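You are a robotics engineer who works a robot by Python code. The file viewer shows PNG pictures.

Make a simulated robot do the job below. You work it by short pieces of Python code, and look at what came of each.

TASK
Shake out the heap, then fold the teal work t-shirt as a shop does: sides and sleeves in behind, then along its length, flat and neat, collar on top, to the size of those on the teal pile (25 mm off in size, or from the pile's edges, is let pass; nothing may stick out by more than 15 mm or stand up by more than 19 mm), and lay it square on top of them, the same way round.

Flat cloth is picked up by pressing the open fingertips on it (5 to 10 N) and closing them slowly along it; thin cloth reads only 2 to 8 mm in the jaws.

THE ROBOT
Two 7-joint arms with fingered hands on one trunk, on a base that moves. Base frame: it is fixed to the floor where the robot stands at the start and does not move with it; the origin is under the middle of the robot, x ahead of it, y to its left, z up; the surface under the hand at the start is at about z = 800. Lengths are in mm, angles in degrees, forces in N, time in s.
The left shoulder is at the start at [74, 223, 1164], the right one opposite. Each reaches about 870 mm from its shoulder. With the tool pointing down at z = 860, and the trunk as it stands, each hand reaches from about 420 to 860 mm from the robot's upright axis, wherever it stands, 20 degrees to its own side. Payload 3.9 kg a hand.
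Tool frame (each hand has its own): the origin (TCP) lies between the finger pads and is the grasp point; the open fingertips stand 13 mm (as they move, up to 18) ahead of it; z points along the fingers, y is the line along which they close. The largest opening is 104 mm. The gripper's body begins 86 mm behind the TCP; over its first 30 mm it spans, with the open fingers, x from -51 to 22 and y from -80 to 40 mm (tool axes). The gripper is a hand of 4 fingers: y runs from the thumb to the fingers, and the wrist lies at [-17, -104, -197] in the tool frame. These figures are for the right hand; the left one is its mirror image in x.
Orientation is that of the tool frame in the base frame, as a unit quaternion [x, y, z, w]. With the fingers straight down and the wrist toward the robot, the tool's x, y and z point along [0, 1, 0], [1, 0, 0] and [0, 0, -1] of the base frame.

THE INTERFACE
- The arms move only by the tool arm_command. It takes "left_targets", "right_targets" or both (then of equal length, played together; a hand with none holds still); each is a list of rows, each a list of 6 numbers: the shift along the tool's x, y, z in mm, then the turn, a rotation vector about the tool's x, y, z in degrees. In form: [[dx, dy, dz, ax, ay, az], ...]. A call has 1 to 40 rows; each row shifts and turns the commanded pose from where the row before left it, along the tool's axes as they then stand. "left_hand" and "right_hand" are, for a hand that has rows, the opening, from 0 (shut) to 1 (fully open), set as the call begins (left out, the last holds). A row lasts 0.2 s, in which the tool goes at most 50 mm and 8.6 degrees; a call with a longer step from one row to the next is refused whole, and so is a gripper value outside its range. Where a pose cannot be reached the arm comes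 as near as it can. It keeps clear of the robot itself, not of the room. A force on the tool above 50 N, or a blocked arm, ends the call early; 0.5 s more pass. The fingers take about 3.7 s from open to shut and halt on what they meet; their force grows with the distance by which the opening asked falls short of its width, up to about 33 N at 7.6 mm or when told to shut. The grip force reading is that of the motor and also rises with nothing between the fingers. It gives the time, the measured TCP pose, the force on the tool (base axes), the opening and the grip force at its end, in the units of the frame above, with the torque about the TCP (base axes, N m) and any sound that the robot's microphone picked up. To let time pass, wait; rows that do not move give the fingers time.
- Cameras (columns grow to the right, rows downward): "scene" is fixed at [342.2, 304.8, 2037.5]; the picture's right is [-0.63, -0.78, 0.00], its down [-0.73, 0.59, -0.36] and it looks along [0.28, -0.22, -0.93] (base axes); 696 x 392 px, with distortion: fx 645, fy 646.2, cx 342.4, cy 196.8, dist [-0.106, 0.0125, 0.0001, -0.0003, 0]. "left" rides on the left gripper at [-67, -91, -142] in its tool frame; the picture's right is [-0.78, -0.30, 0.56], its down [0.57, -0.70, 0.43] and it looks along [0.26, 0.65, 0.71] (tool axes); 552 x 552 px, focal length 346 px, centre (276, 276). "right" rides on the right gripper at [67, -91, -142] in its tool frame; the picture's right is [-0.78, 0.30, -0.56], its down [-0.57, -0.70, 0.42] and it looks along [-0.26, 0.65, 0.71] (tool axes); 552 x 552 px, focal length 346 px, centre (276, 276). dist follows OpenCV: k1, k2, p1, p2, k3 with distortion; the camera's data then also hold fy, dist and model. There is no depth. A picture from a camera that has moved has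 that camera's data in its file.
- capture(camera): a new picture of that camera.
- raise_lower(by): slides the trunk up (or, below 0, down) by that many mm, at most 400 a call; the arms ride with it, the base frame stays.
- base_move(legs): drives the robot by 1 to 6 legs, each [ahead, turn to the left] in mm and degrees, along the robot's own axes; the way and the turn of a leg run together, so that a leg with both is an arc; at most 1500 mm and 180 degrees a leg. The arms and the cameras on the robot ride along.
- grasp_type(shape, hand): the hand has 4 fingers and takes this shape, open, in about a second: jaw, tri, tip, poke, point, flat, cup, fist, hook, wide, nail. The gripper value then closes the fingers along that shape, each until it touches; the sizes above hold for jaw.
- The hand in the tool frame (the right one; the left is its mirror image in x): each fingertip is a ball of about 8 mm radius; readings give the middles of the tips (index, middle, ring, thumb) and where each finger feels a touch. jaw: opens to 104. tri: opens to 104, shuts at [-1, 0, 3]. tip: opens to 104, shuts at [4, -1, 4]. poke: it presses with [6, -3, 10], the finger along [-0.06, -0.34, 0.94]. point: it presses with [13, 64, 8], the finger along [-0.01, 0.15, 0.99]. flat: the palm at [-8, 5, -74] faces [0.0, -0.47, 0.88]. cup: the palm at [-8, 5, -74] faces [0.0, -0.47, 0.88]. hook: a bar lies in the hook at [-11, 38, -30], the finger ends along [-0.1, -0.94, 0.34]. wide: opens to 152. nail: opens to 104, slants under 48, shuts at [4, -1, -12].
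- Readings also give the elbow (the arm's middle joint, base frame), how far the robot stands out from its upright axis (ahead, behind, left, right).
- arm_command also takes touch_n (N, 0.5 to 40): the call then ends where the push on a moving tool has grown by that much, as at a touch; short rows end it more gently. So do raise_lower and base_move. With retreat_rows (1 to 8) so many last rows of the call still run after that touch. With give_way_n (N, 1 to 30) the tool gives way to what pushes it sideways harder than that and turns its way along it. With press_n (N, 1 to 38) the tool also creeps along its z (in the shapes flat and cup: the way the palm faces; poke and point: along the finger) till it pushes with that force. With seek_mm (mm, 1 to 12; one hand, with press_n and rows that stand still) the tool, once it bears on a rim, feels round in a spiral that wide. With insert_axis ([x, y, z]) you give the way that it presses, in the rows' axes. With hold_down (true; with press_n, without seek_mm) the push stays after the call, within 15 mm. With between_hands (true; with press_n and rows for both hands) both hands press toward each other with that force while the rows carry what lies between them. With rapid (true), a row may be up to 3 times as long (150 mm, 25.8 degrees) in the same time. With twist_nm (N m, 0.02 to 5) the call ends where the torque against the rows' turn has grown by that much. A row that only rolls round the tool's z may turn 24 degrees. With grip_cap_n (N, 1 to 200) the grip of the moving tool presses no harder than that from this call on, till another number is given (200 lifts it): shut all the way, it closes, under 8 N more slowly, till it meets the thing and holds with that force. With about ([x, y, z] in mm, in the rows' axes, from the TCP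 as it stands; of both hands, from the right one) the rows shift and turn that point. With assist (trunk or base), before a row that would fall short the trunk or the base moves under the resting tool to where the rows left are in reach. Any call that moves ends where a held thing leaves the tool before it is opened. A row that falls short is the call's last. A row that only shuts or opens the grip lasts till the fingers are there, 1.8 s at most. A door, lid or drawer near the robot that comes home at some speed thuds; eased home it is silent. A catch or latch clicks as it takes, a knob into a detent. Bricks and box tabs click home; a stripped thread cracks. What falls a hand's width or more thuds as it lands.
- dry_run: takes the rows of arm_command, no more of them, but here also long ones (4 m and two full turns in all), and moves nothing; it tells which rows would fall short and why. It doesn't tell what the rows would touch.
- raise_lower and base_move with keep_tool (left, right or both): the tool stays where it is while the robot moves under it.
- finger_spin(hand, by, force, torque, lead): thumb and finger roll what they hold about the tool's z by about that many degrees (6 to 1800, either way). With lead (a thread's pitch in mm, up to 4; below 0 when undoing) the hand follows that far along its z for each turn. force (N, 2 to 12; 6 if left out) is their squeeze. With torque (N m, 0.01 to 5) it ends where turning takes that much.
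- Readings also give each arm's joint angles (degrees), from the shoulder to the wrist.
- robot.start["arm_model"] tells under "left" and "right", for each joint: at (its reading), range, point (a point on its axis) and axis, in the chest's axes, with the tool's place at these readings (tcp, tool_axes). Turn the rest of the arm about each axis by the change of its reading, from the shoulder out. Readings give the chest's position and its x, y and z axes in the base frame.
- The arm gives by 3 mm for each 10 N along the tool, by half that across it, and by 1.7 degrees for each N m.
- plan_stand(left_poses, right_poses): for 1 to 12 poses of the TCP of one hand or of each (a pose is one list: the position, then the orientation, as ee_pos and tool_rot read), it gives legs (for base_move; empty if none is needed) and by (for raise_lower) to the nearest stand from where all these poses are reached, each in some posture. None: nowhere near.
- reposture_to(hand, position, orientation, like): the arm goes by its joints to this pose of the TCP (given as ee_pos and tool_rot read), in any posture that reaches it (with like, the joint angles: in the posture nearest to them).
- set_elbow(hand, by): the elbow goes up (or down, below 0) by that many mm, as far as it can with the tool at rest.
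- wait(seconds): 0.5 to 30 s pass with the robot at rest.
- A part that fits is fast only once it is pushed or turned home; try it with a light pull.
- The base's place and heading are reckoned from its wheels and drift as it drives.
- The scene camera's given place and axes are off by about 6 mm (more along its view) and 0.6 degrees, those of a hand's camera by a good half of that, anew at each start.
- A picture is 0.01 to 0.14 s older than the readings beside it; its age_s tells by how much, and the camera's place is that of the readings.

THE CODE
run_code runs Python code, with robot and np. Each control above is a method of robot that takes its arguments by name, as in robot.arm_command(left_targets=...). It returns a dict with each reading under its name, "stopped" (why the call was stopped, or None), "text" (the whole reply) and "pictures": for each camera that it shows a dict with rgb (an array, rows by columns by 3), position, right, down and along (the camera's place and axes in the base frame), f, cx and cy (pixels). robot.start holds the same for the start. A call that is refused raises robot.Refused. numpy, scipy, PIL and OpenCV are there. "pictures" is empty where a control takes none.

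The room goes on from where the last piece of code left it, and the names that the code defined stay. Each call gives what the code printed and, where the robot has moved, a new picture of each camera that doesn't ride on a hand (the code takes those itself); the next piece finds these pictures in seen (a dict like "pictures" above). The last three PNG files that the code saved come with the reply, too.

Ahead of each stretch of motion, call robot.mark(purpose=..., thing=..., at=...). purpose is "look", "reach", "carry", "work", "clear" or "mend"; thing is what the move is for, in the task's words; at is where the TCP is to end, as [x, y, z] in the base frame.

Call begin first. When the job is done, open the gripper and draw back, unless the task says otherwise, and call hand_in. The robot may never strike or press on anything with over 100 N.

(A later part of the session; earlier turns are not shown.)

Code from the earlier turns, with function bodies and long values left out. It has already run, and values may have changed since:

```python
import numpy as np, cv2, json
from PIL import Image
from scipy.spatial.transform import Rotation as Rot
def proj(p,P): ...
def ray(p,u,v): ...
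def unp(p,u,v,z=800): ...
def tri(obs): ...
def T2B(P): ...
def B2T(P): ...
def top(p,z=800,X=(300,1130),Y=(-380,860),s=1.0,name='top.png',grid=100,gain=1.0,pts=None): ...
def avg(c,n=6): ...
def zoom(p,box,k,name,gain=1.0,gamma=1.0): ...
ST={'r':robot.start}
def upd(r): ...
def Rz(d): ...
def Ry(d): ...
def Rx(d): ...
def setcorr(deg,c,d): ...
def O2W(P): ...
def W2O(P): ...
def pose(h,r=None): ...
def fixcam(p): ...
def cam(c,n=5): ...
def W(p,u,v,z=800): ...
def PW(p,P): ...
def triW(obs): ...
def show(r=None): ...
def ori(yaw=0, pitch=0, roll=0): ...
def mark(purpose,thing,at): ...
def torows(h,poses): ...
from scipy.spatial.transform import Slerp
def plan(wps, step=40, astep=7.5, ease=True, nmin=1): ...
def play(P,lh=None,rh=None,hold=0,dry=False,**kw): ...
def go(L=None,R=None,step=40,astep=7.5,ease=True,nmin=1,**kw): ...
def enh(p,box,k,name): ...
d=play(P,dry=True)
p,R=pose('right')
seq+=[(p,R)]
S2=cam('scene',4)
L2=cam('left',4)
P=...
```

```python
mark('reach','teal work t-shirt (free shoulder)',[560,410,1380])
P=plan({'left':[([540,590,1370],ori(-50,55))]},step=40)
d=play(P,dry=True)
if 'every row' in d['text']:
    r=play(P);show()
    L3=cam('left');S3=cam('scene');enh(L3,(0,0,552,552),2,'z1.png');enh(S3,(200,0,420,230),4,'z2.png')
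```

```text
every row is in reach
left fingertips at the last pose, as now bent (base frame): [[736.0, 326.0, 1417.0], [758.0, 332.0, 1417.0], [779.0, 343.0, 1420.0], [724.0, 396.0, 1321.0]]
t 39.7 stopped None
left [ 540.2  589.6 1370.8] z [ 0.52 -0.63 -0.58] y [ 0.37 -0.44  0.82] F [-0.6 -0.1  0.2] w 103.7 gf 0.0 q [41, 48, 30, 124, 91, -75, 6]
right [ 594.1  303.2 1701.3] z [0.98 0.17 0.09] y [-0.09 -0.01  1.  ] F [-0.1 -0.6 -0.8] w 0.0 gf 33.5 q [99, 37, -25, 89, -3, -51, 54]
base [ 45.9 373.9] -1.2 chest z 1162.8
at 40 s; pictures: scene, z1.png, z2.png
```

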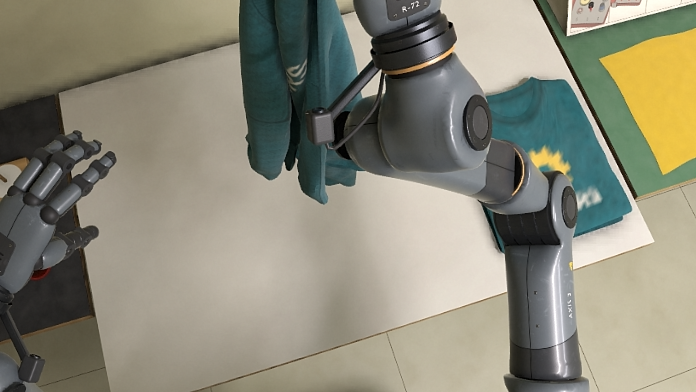

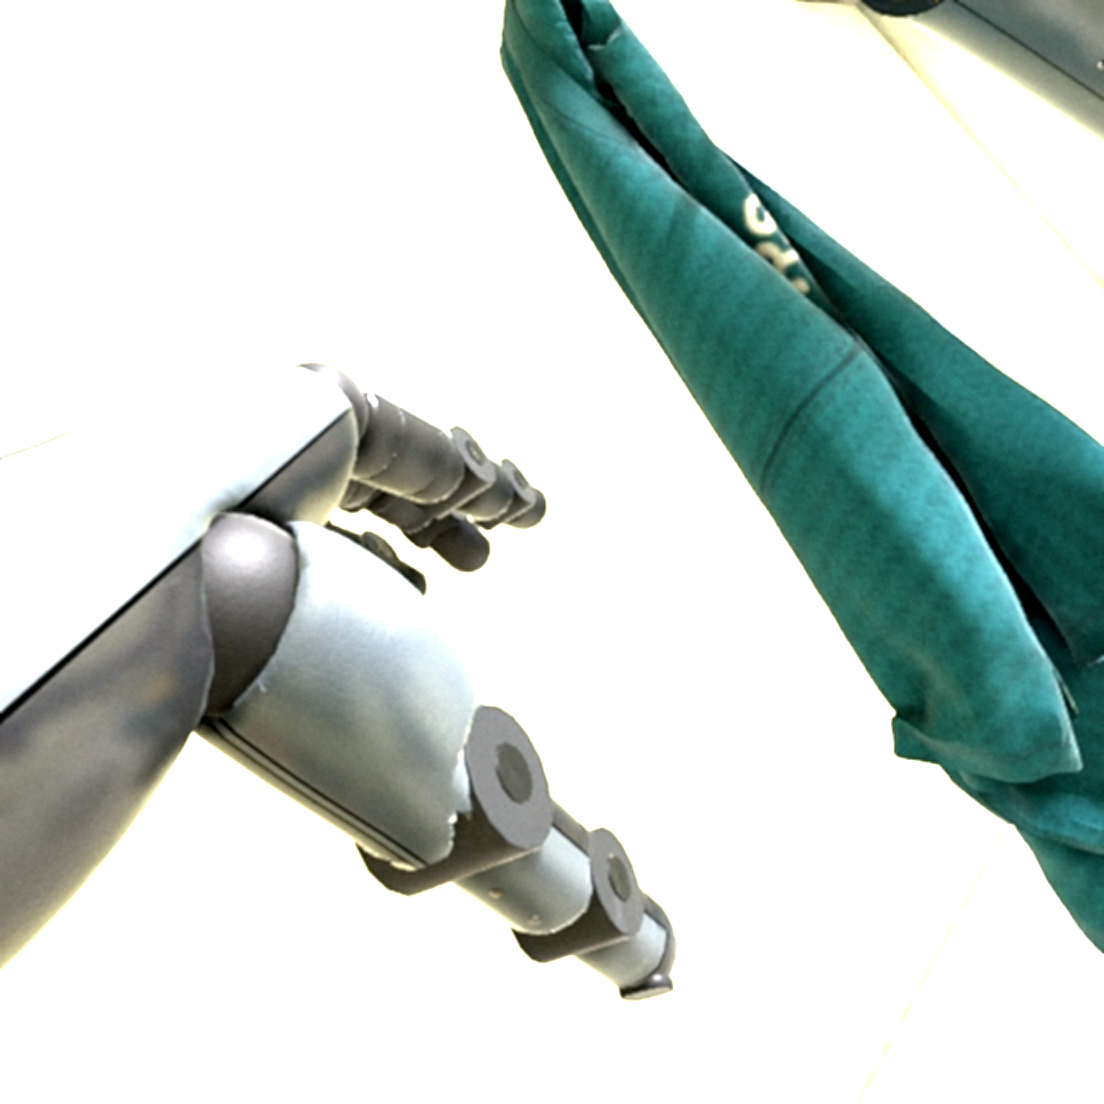

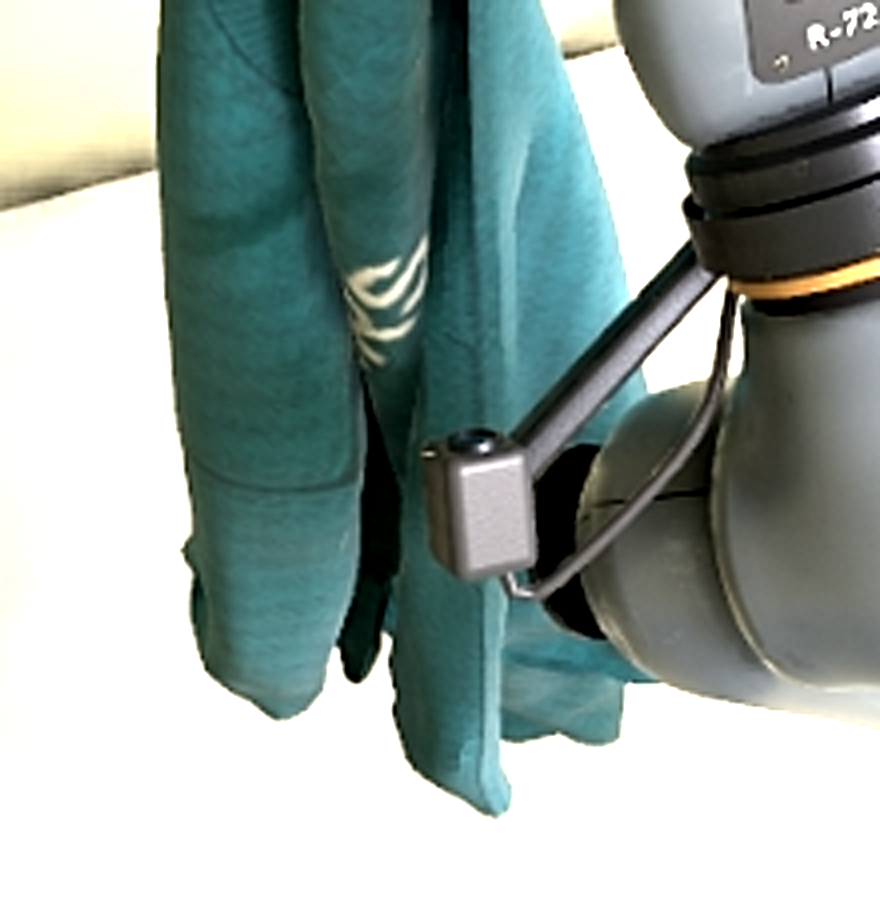

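```python
print('shoulder',triW([(S3,289,120),(L3,430,174)]))
print('seam left',triW([(S3,247.5,116),(L3,382,244)]))
print('sleeve end',triW([(S3,270,180),(L3,540,384),(L2,395,97)]))
print('sleeve end2',triW([(S3,245.5,138),(L3,447,359)]))
print('hem front',triW([(L3,541,332),(L2,401,70)]))
print('text',triW([(S3,300,70),(L3,380,108)]))
print(B2T(L3['position']))
enh(L3,(330,60,552,300),5,'z1.png');enh(S3,(230,40,340,200),7,'z2.png');
```

```text
shoulder (array([ 538.6,  365. , 1411.8]), [array([-0.1, -0. ]), array([ 0.2, -0.1])])
seam left (array([ 581. ,  411.3, 1382. ]), [array([-5.3, -4.2]), array([ 8.7, -2. ])])
sleeve end (array([ 558.5,  399.2, 1215.7]), [array([2.1, 1.1]), array([-0.2,  2.7]), array([-2.6, -0.8])])
sleeve end2 (array([ 606.3,  416.6, 1265.5]), [array([0.8, 0.8]), array([-1.7,  0.1])])
hem front (array([ 558.3,  347.4, 1237.8]), [array([-0.9,  0.2]), array([ 0.7, -0.5])])
text (array([ 545.6,  346. , 1494.4]), [array([-0.8, -0.7]), array([ 1.1, -0.5])])
[ 380.20392239  676.94405029 1378.1       ]
at 40 s; pictures: z1.png, z2.png
```

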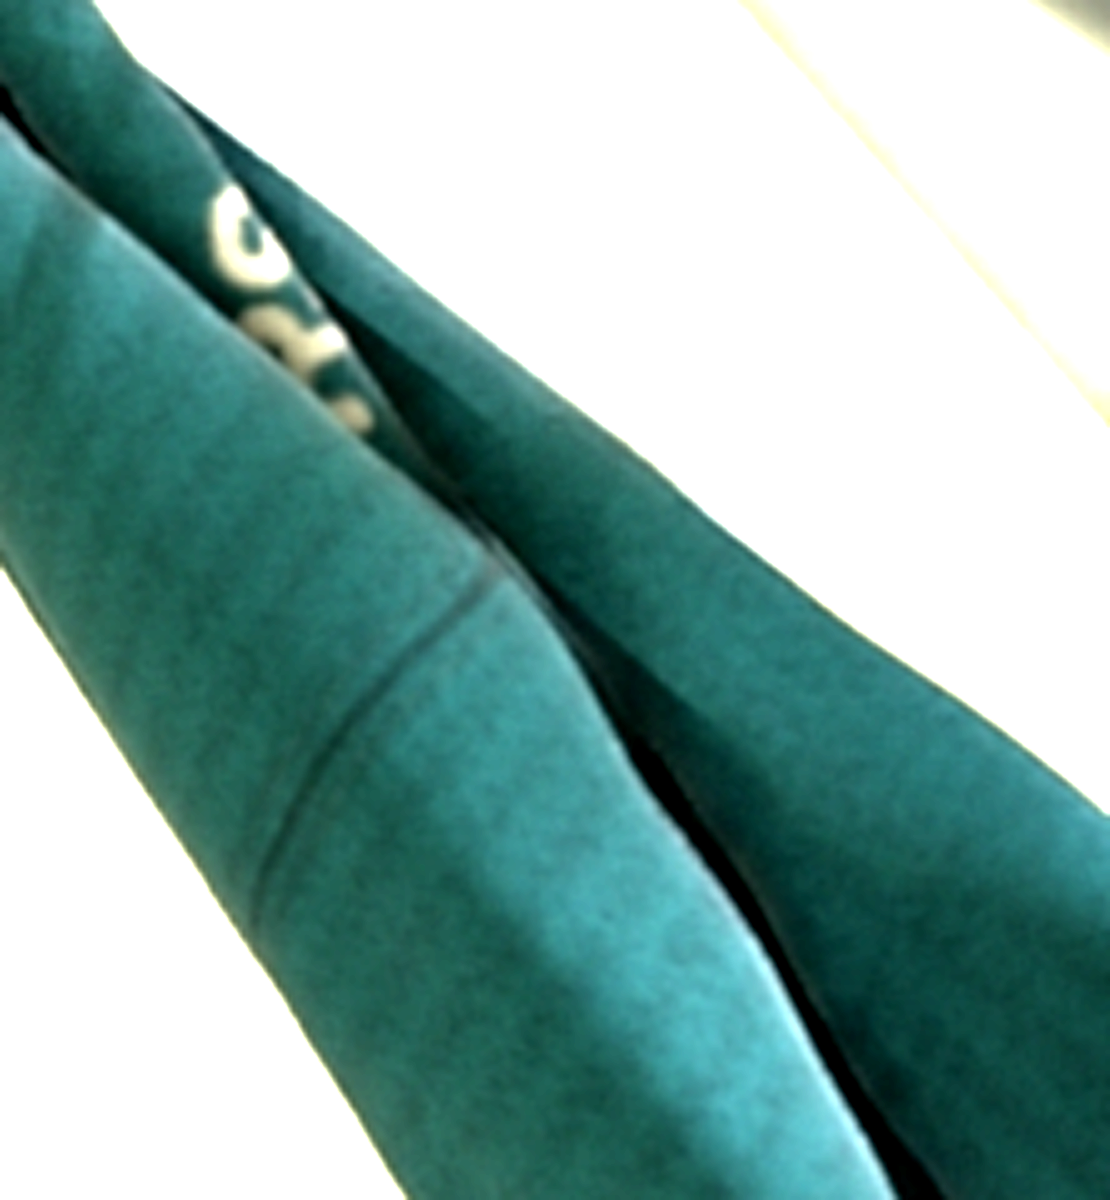

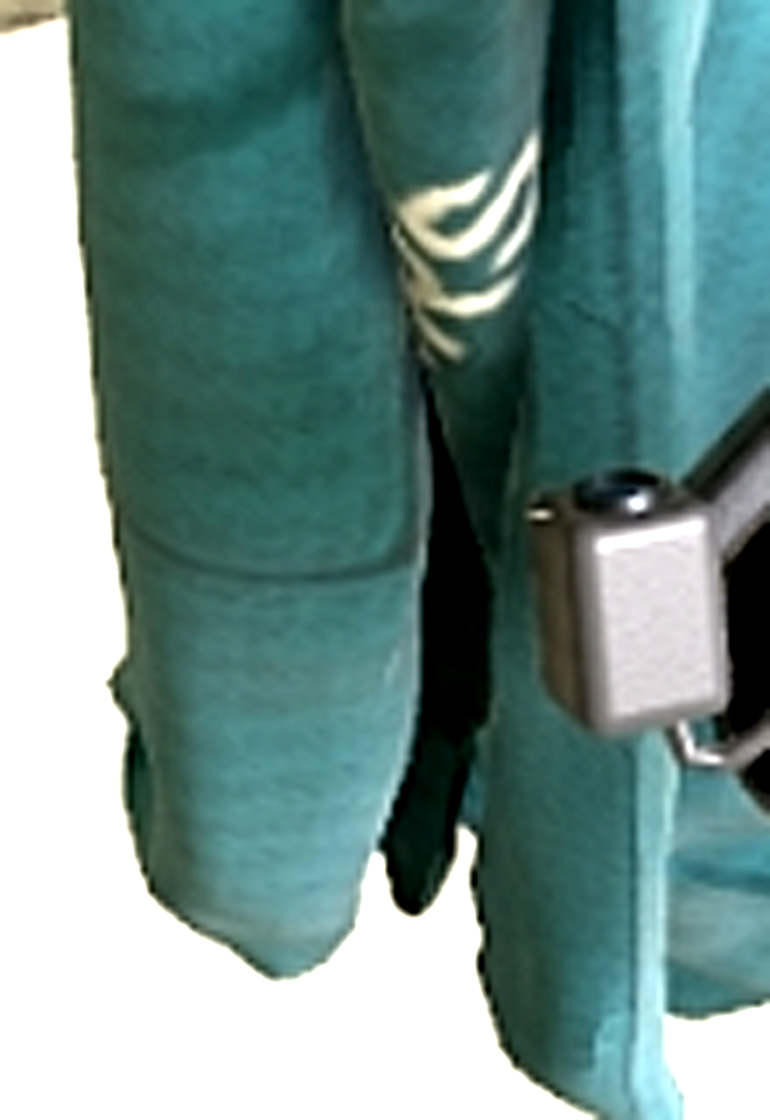

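```python
def axes(z,y):
    z=np.asarray(z,float);z=z/np.linalg.norm(z);y=np.asarray(y,float);y=y-z*(y@z);y/=np.linalg.norm(y)
    return np.stack([np.cross(y,z),y,z],1)
def dirv(az,el=0):
    a,e=np.radians([az,el]);return np.array([np.cos(a)*np.cos(e),np.sin(a)*np.cos(e),np.sin(e)])
r=upd(robot.wait(seconds=0.5)) if False else ST['r']
show();print('right elbow',O2W(r['right_elbow']).round(),'left elbow',O2W(r['left_elbow']).round())
RG=axes(dirv(-15,12),dirv(75))
Gp=np.array([548,376,1402.])
pre=Gp-85*RG[:,2]
P=plan({'left':[([470,500,1375],axes(dirv(-28,-8),dirv(55,22))),(pre,RG),(Gp,RG)]},step=40)
d=play(P,dry=True)
```

```text
t 39.7 stopped None
left [ 540.2  589.6 1370.8] z [ 0.52 -0.63 -0.58] y [ 0.37 -0.44  0.82] F [-0.6 -0.1  0.2] w 103.7 gf 0.0 q [41, 48, 30, 124, 91, -75, 6]
right [ 594.1  303.2 1701.3] z [0.98 0.17 0.09] y [-0.09 -0.01  1.  ] F [-0.1 -0.6 -0.8] w 0.0 gf 33.5 q [99, 37, -25, 89, -3, -51, 54]
base [ 45.9 373.9] -1.2 chest z 1162.8
right elbow [ 399.   84. 1277.] left elbow [ 318.  791. 1060.]
left hand would fall short: row 7, 8, 9, 10, 11, 12, 13, 14, 15, 16 (row 7: joint 1, 4 at its end (1 is at the shoulder); short by 7.0 mm and 4.0 degrees; another posture of the arm reaches the last pose; with assist the robot looks for a place from which the rows are in reach)
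left fingertips at the last pose, as now bent (base frame): [[702.0, 209.0, 1414.0], [707.0, 207.0, 1392.0], [708.0, 206.0, 1367.0], [633.0, 112.0, 1402.0]]
at 40 s; pictures: scene
```

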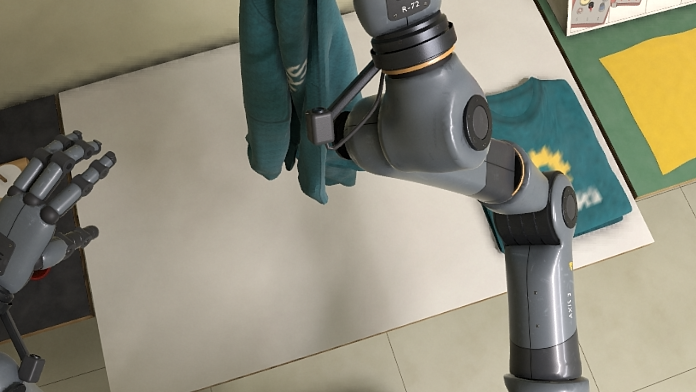

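```python
pr,Rr=pose('right')
pr2=np.array([705,320,1640.]);dy=-25
def mv(P): return pr2+Rz(dy)@(np.asarray(P,float)-pr)
RG2=Rz(dy)@RG;Gp2=mv(Gp);pre2=Gp2-95*RG2[:,2]
print(Gp2,pre2)
P=plan({'left':[(pre2,RG2),(Gp2,RG2)],'right':[(pr2,Rz(dy)@Rr),(None,None)]},step=40)
d=play(P,dry=True)
```

```text
[ 694.01911273  405.41783112 1340.7       ] [ 622.83518199  465.14824115 1320.94838937]
every row is in reach
left fingertips at the last pose, as now bent (base frame): [[866.0, 166.0, 1353.0], [869.0, 161.0, 1331.0], [870.0, 160.0, 1306.0], [762.0, 107.0, 1341.0]]
right fingertips at the last pose, as now bent (base frame): [[802.0, 55.0, 1650.0], [795.0, 37.0, 1651.0], [779.0, 26.0, 1640.0], [796.0, 47.0, 1632.0]]
at 40 s; pictures: scene
```

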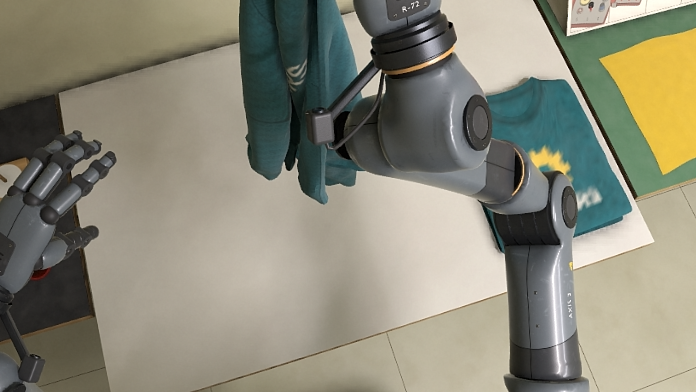

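```python
mark('reach','teal work t-shirt (free shoulder)',Gp2)
r=go(L=[(pre2,RG2)],R=[(pr2,Rz(dy)@Rr)],step=20,astep=6.5,lh=0.5)
r=upd(robot.wait(seconds=2));show()
L3=cam('left',3);S3=cam('scene',3);enh(L3,(0,0,552,552),2,'z1.png');enh(S3,(120,0,380,230),4,'z2.png');
```

```text
t 46.6 stopped None
left [ 623.   464.9 1320.1] z [ 0.75 -0.63  0.21] y [ 0.64  0.77 -0.  ] F [-0.1 -0.4  0.6] w 51.2 gf 0.2 q [35, 8, -18, 130, -24, -69, 124]
right [ 707.3  317.1 1638.9] z [ 0.96 -0.25  0.09] y [-0.09  0.03  1.  ] F [ 0.1 -0.3 -1.2] w 0.0 gf 33.2 q [100, 27, -38, 66, -33, -56, 66]
base [ 45.9 373.9] -1.2 chest z 1163.1
at 47 s; pictures: scene, z1.png, z2.png
```

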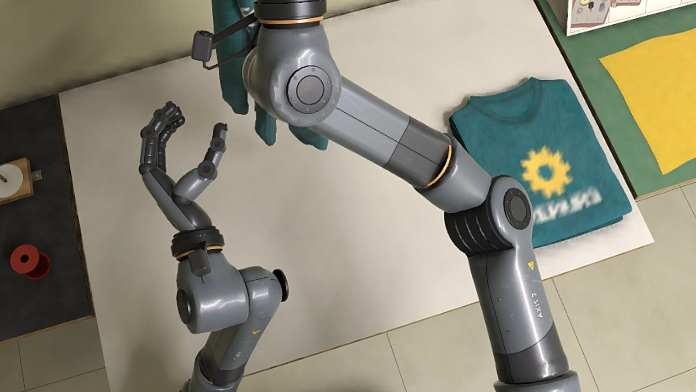

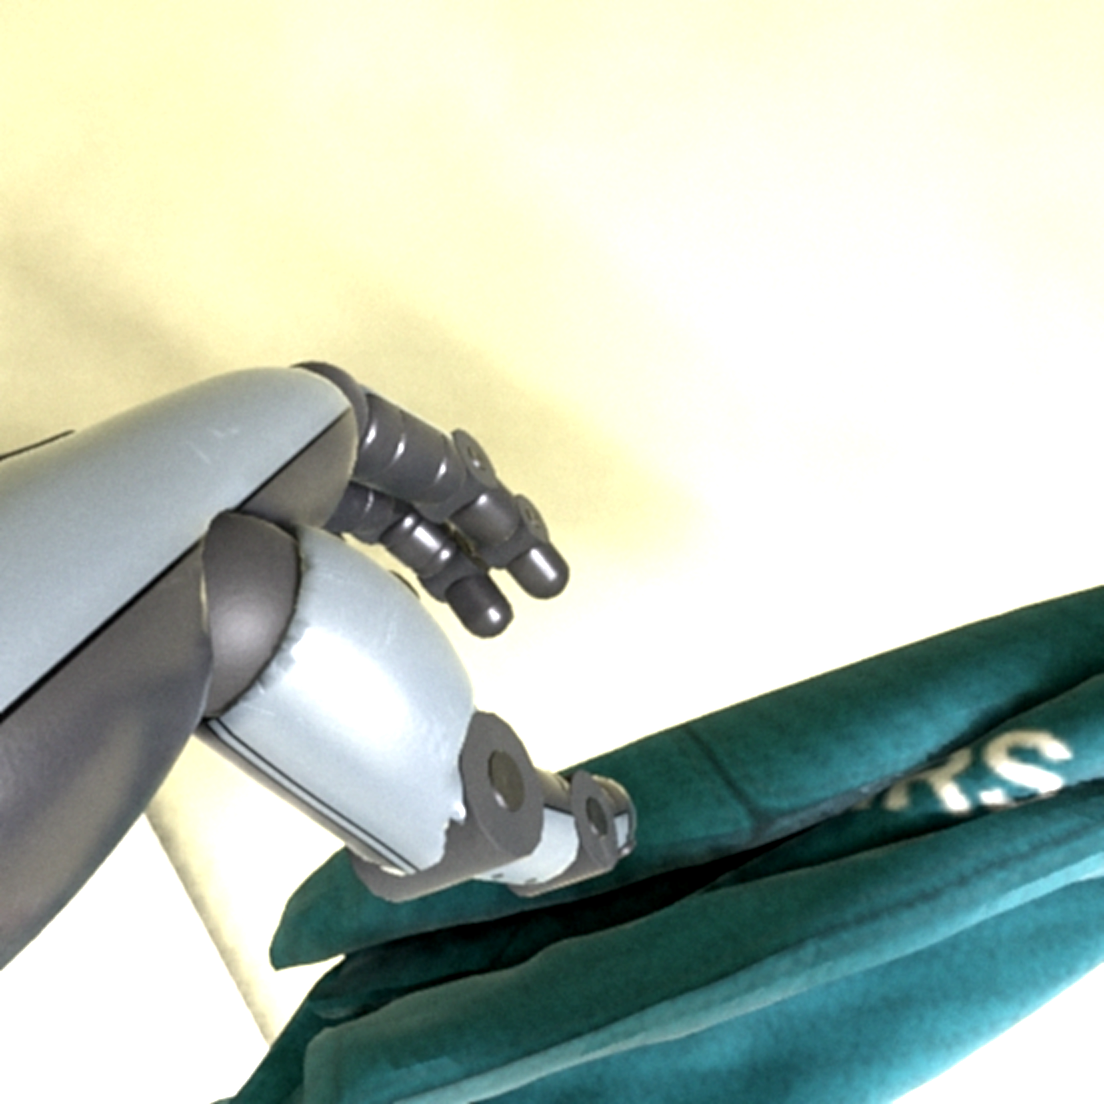

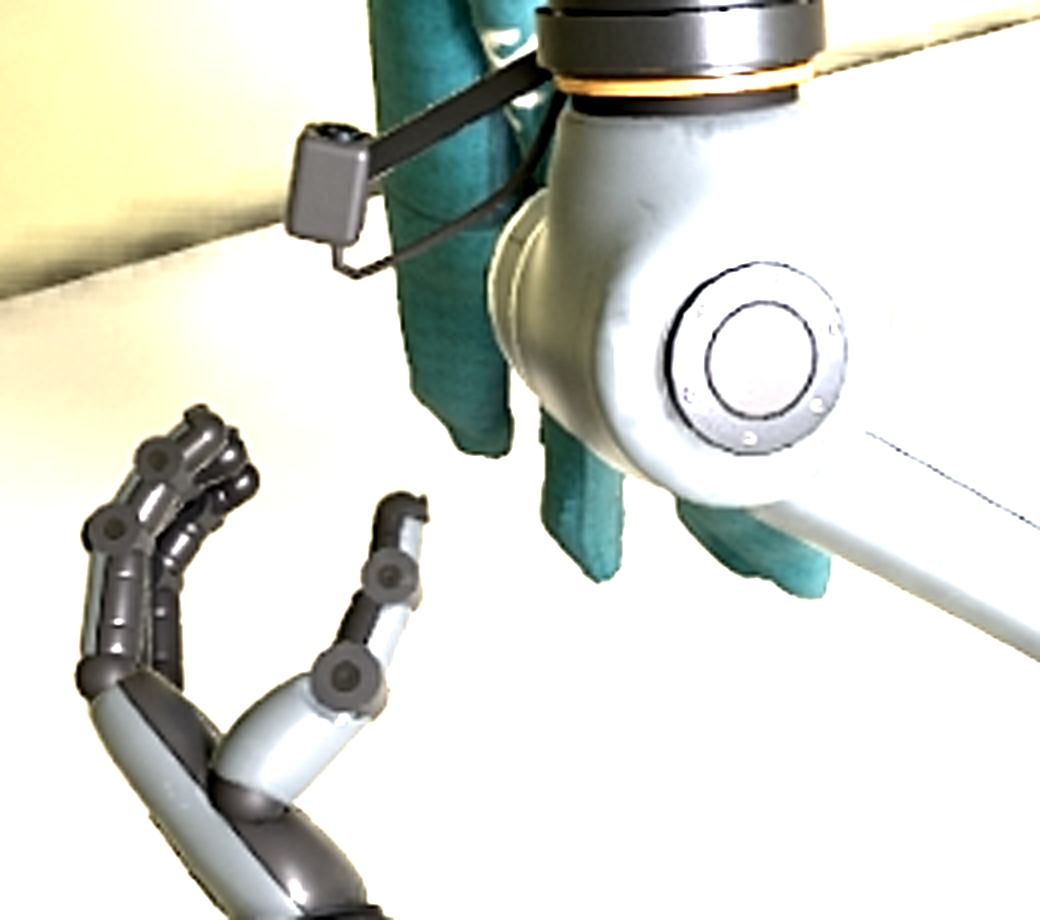

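```python
pl,Rl=pose('left')
sh=mv([538.6,365,1411.8]);print('pred',sh,PW(L3,sh),PW(S3,sh))
X,e=triW([(L3,378,420),(S3,120+508/4,225/4)]);print(X,e,'tool',Rl.T@(X-pl))
X,e=triW([(L3,137,483),(S3,120+500/4,455/4)]);print('sleeve end',X,e,'tool',Rl.T@(X-pl))
X,e=triW([(L3,152,545),(S3,120+600/4,580/4)]);print('hemA',X,e,'tool',Rl.T@(X-pl))
im=cv2.resize(S3['rgb'],None,fx=4,fy=4,interpolation=cv2.INTER_CUBIC)
for t in ST['r']['left_fingertips']:
    u=PW(S3,pl+Rl@np.array(t))*4+1.5;cv2.circle(im,(int(u[0]),int(u[1])),8,(255,0,0),1)
Image.fromarray(im[:900,480:1500]).save('z2.png')
im=enh(L3,(0,0,552,552),2,'z1.png')
for t in ST['r']['left_fingertips']:
    for dz in (0,50,80,100,115):
        u=PW(L3,pl+Rl@(np.array(t)+[0,0,dz]))*2+.5;cv2.circle(im,(int(u[0]),int(u[1])),6,(255,0,0),1)
Image.fromarray(im).save('z1.png')
```

```text
pred [ 680.85101865  399.42105712 1350.5       ] [371.18563149 389.51450787] [235.65678441  54.33565254]
[ 675.3  384.3 1345.8] [array([-0.9, -3.9]), array([1.8, 0.6])] tool [ -5.99294661 -28.26175767  95.10883605]
sleeve end [ 706.1  406.4 1150.3] [array([ 0.5, -4.6]), array([1.9, 0.8])] tool [187.17559288   8.45950253  63.56895016]
hemA [ 625.1  391.1 1198.9] [array([-2.1, 12.8]), array([-3.5, -1.9])] tool [128.73589702 -55.24896965  22.54356142]
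at 47 s; pictures: z2.png, z1.png
```

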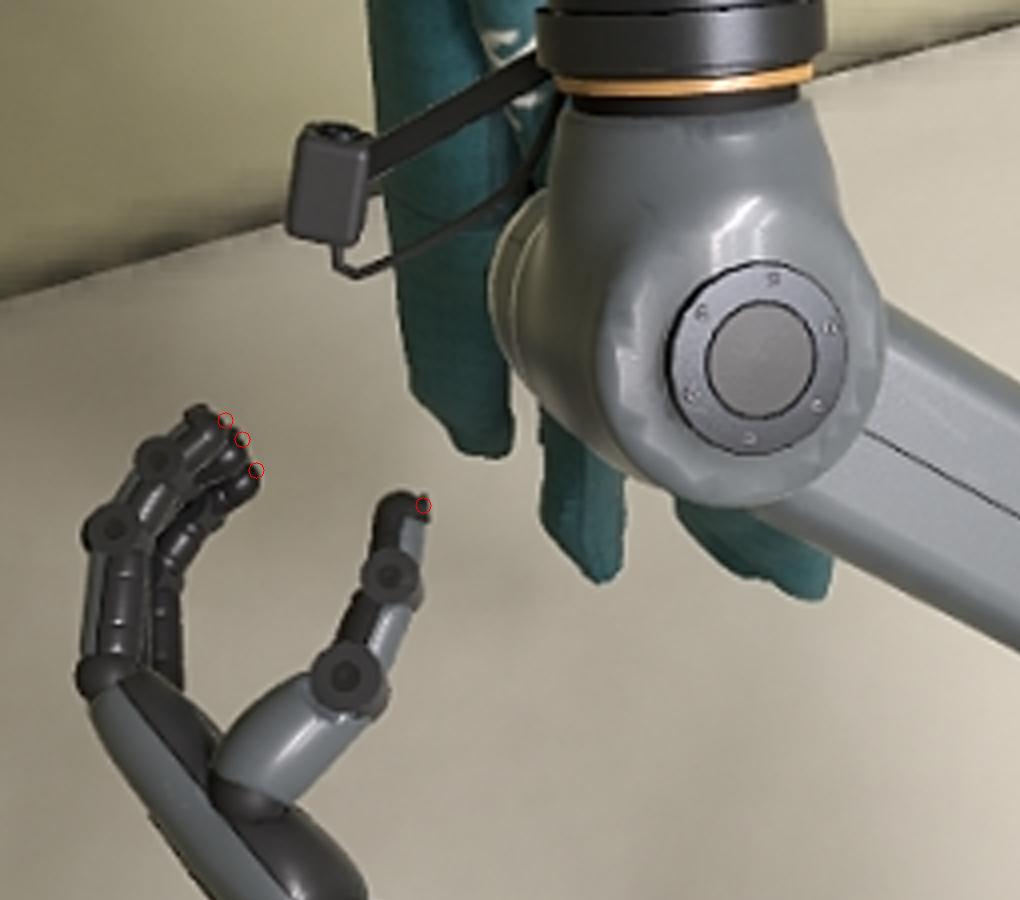

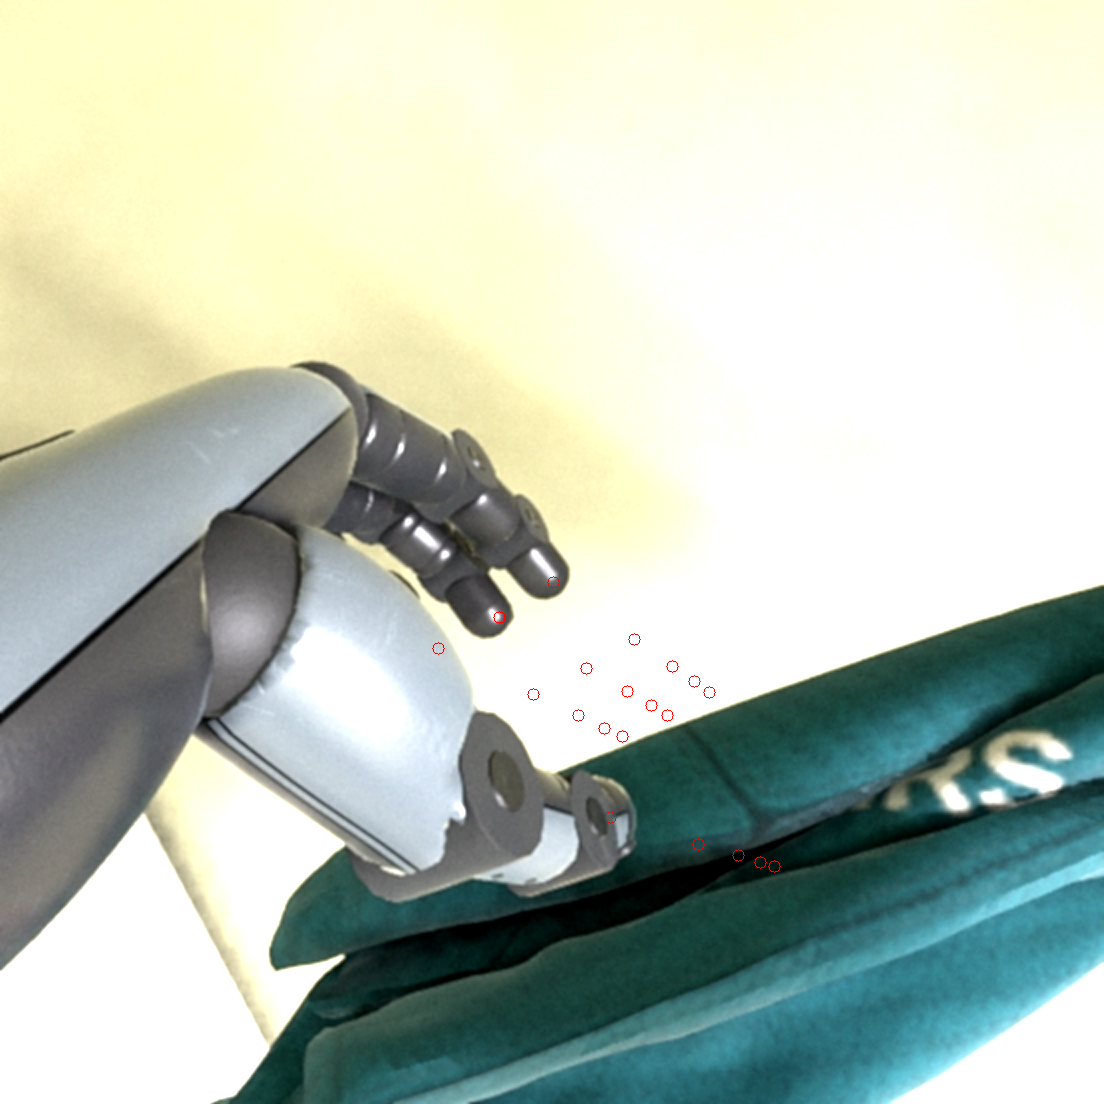

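```python
r=go(L=[(pl+Rl@[6,-3,55],None),(pl+Rl@[8,-3,114],None)],step=18);show()
L4=cam('left',3);S4=cam('scene',3);enh(L4,(0,0,552,552),2,'z1.png');enh(S4,(120,0,380,230),4,'z2.png');
```

```text
t 48.9 stopped None
left [ 708.6  390.  1336. ] z [ 0.75 -0.63  0.21] y [0.64 0.77 0.  ] F [-0.  -0.2  0.6] w 51.2 gf 0.1 q [50, 13, -25, 107, -26, -64, 140]
right [ 707.3  317.1 1638.9] z [ 0.96 -0.25  0.09] y [-0.09  0.03  1.  ] F [ 0.4 -0.3 -1.4] w 0.0 gf 32.4 q [100, 27, -38, 66, -33, -56, 66]
base [ 45.9 373.9] -1.2 chest z 1162.7
at 50 s; pictures: scene, z1.png, z2.png
```

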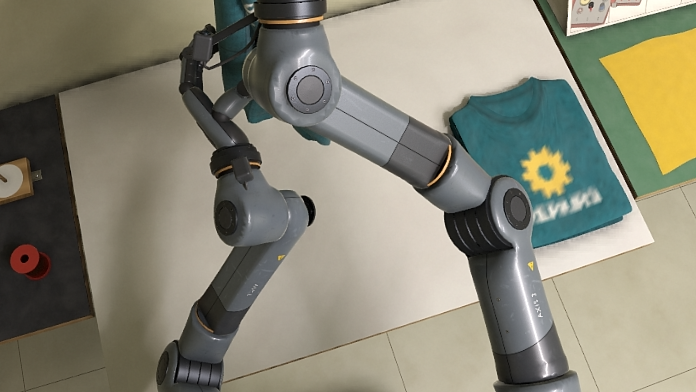

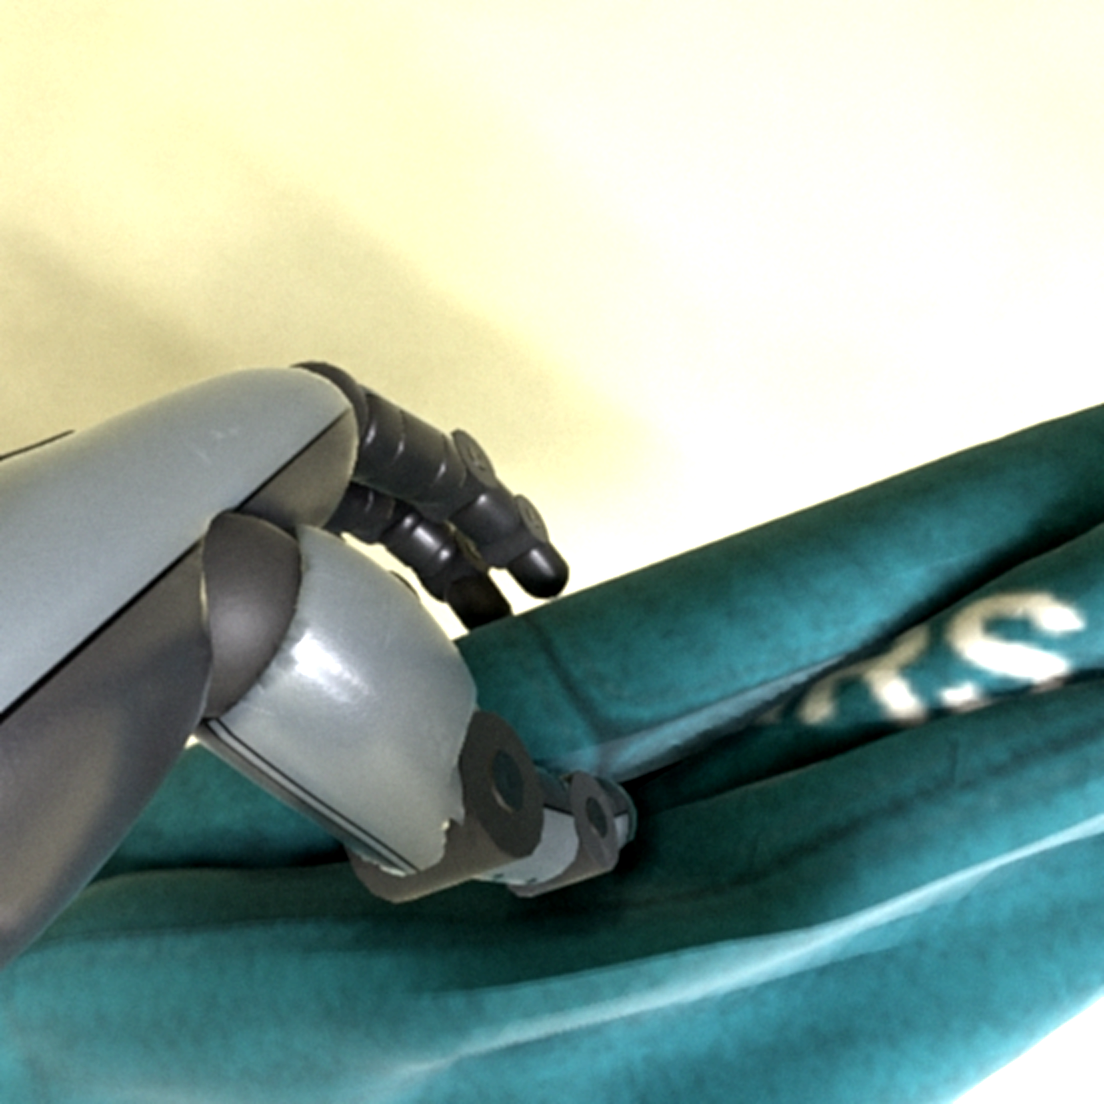

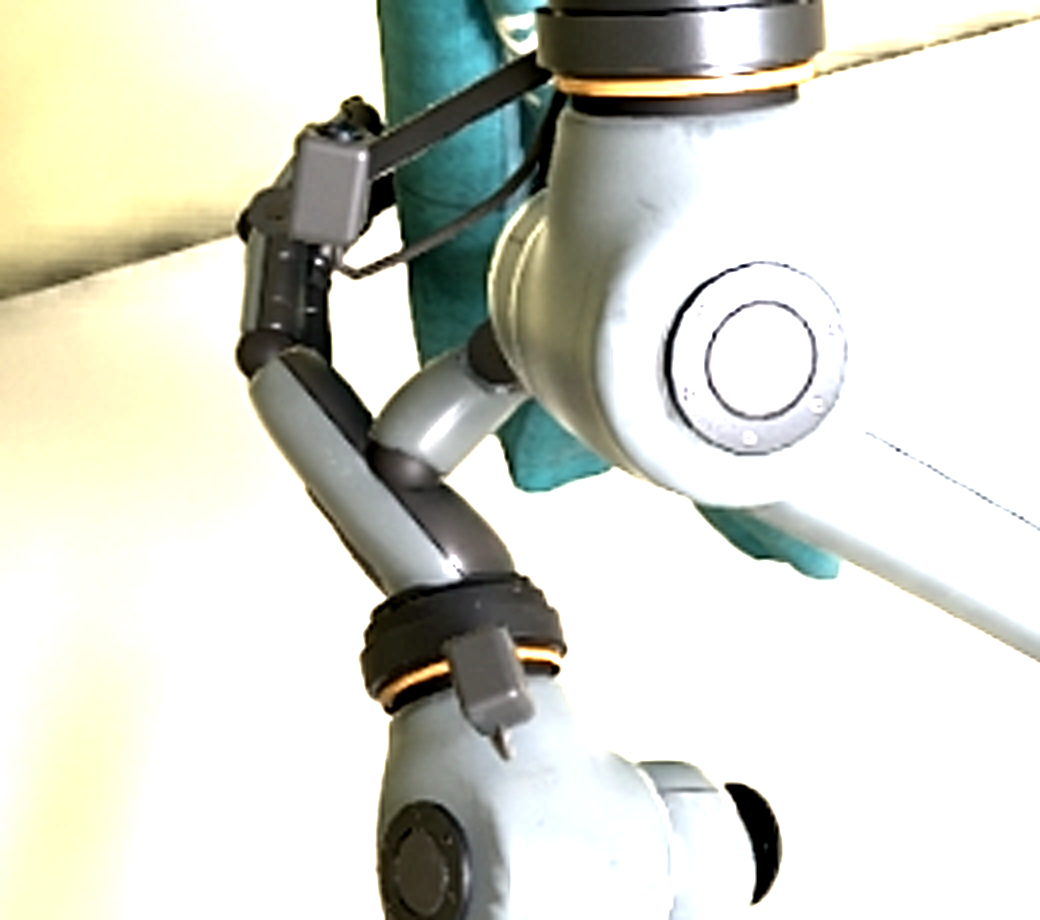

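```python
r=upd(robot.arm_command(left_targets=[[0,0,7,0,0,0],[0,0,5,0,0,0]]+[[0]*6]*9,left_hand=0.0));show()
L4=cam('left',3);enh(L4,(0,0,552,552),2,'z1.png');print(r['left_fingertips'])
```

```text
t 52.9 stopped None
left [ 717.2  382.8 1338.9] z [ 0.75 -0.63  0.21] y [0.64 0.77 0.  ] F [ 0.1 -0.3  0.7] w 0.0 gf 32.6 q [52, 12, -25, 104, -26, -64, 140]
right [ 707.3  317.1 1638.9] z [ 0.96 -0.25  0.09] y [-0.09  0.03  1.  ] F [ 0.2 -0.5 -1.3] w 0.0 gf 33.1 q [100, 27, -38, 66, -33, -56, 66]
base [ 45.9 373.9] -1.2 chest z 1162.7
[[-7.1, 2.8, 3.2], [11.4, 5.0, 4.5], [28.0, 1.0, 0.6], [0.1, -10.7, 3.5]]
at 54 s; pictures: scene, z1.png
```

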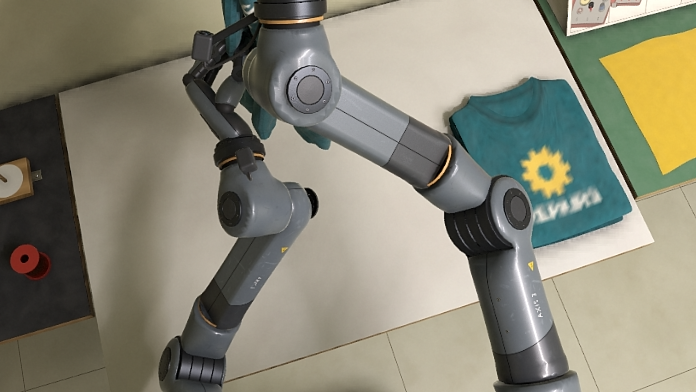

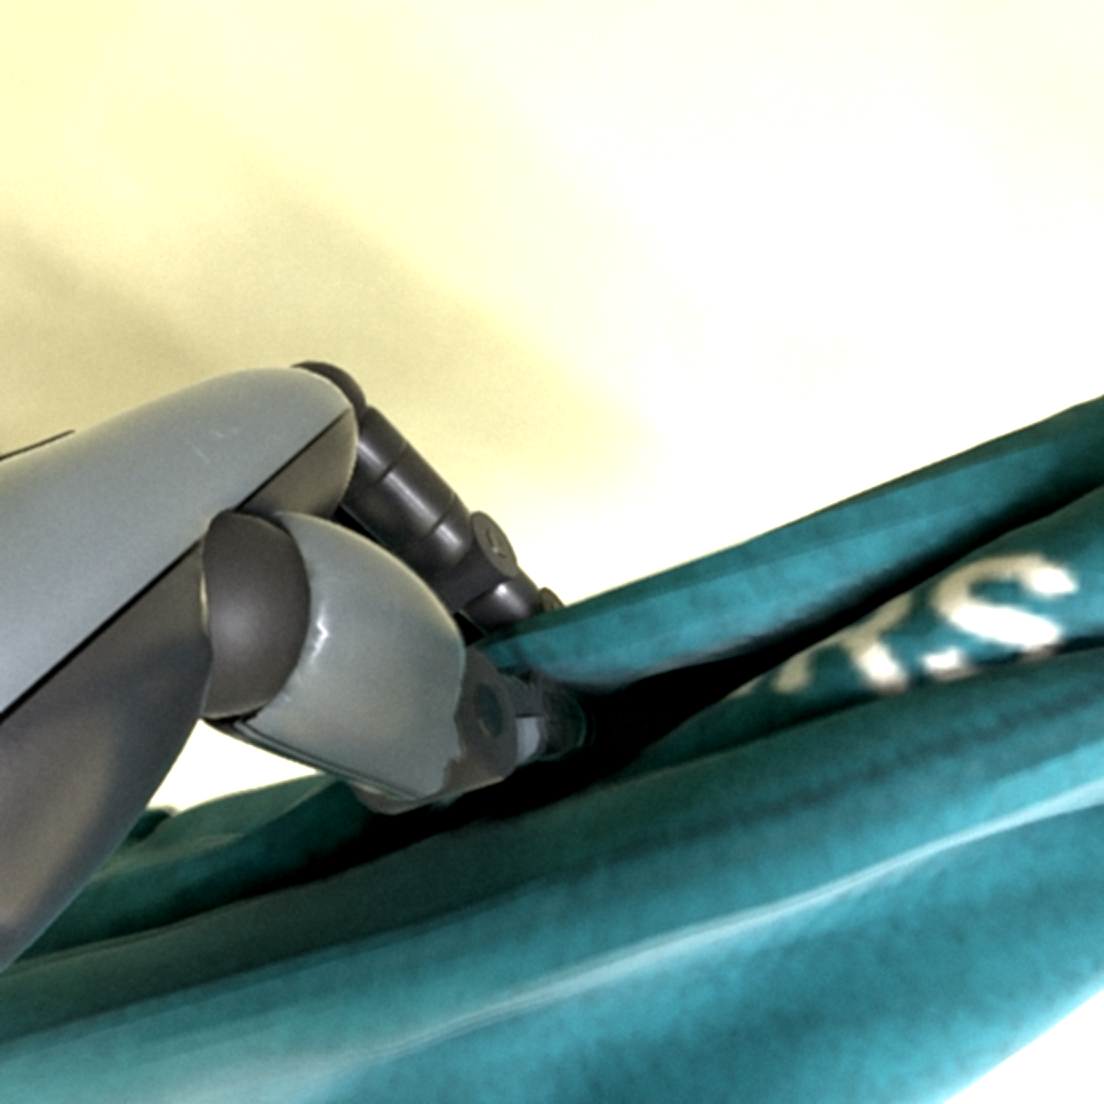

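```python
mark('carry','teal work t-shirt',[640,490,1690])
pl,Rl=pose('left');pr,Rr=pose('right')
Rl2=ori(-30,85)
mid=Slerp([0,1],Rot.from_matrix([Rl,Rl2]))(0.5).as_matrix()
P=plan({'left':[([665,500,1470],mid),([640,490,1690],Rl2)],'right':[([680,255,1600],ori(0,85)),([650,260,1520],ori(15,70))]},step=30)
print(max(np.linalg.norm(a[0]-b[0]) for a,b in zip(P['left'],P['right'])))
d=play(P,dry=True)
if 'every row' in d['text']:
    r=play(P,hold=3);show()
    L4=cam('left',1);R4=cam('right',1);enh(L4,(0,0,552,552),2,'z1.png');enh(R4,(0,0,552,552),2,'z2.png')
```

```text
301.53167780933586
every row is in reach
left fingertips at the last pose, as now bent (base frame): [[790.0, 229.0, 1692.0], [804.0, 240.0, 1695.0], [816.0, 255.0, 1690.0], [796.0, 237.0, 1682.0]]
right fingertips at the last pose, as now bent (base frame): [[730.0, 25.0, 1528.0], [731.0, 6.0, 1527.0], [720.0, -11.0, 1520.0], [721.0, 16.0, 1512.0]]
t 57.9 stopped None
left [ 639.2  490.9 1689.7] z [ 0.87 -0.49 -0.08] y [ 0.07 -0.04  1.  ] F [ 0.1 -0.3 -0.5] w 0.0 gf 32.9 q [103, 66, -41, 86, 42, -28, 55]
right [ 649.9  260.5 1519.6] z [ 0.91  0.24 -0.34] y [0.33 0.09 0.94] F [ 0.1 -0.4  0. ] w 0.0 gf 33.6 q [78, 46, -19, 108, 22, -63, 44]
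base [ 45.9 373.9] -1.2 chest z 1161.9
at 59 s; pictures: scene, z1.png, z2.png
```

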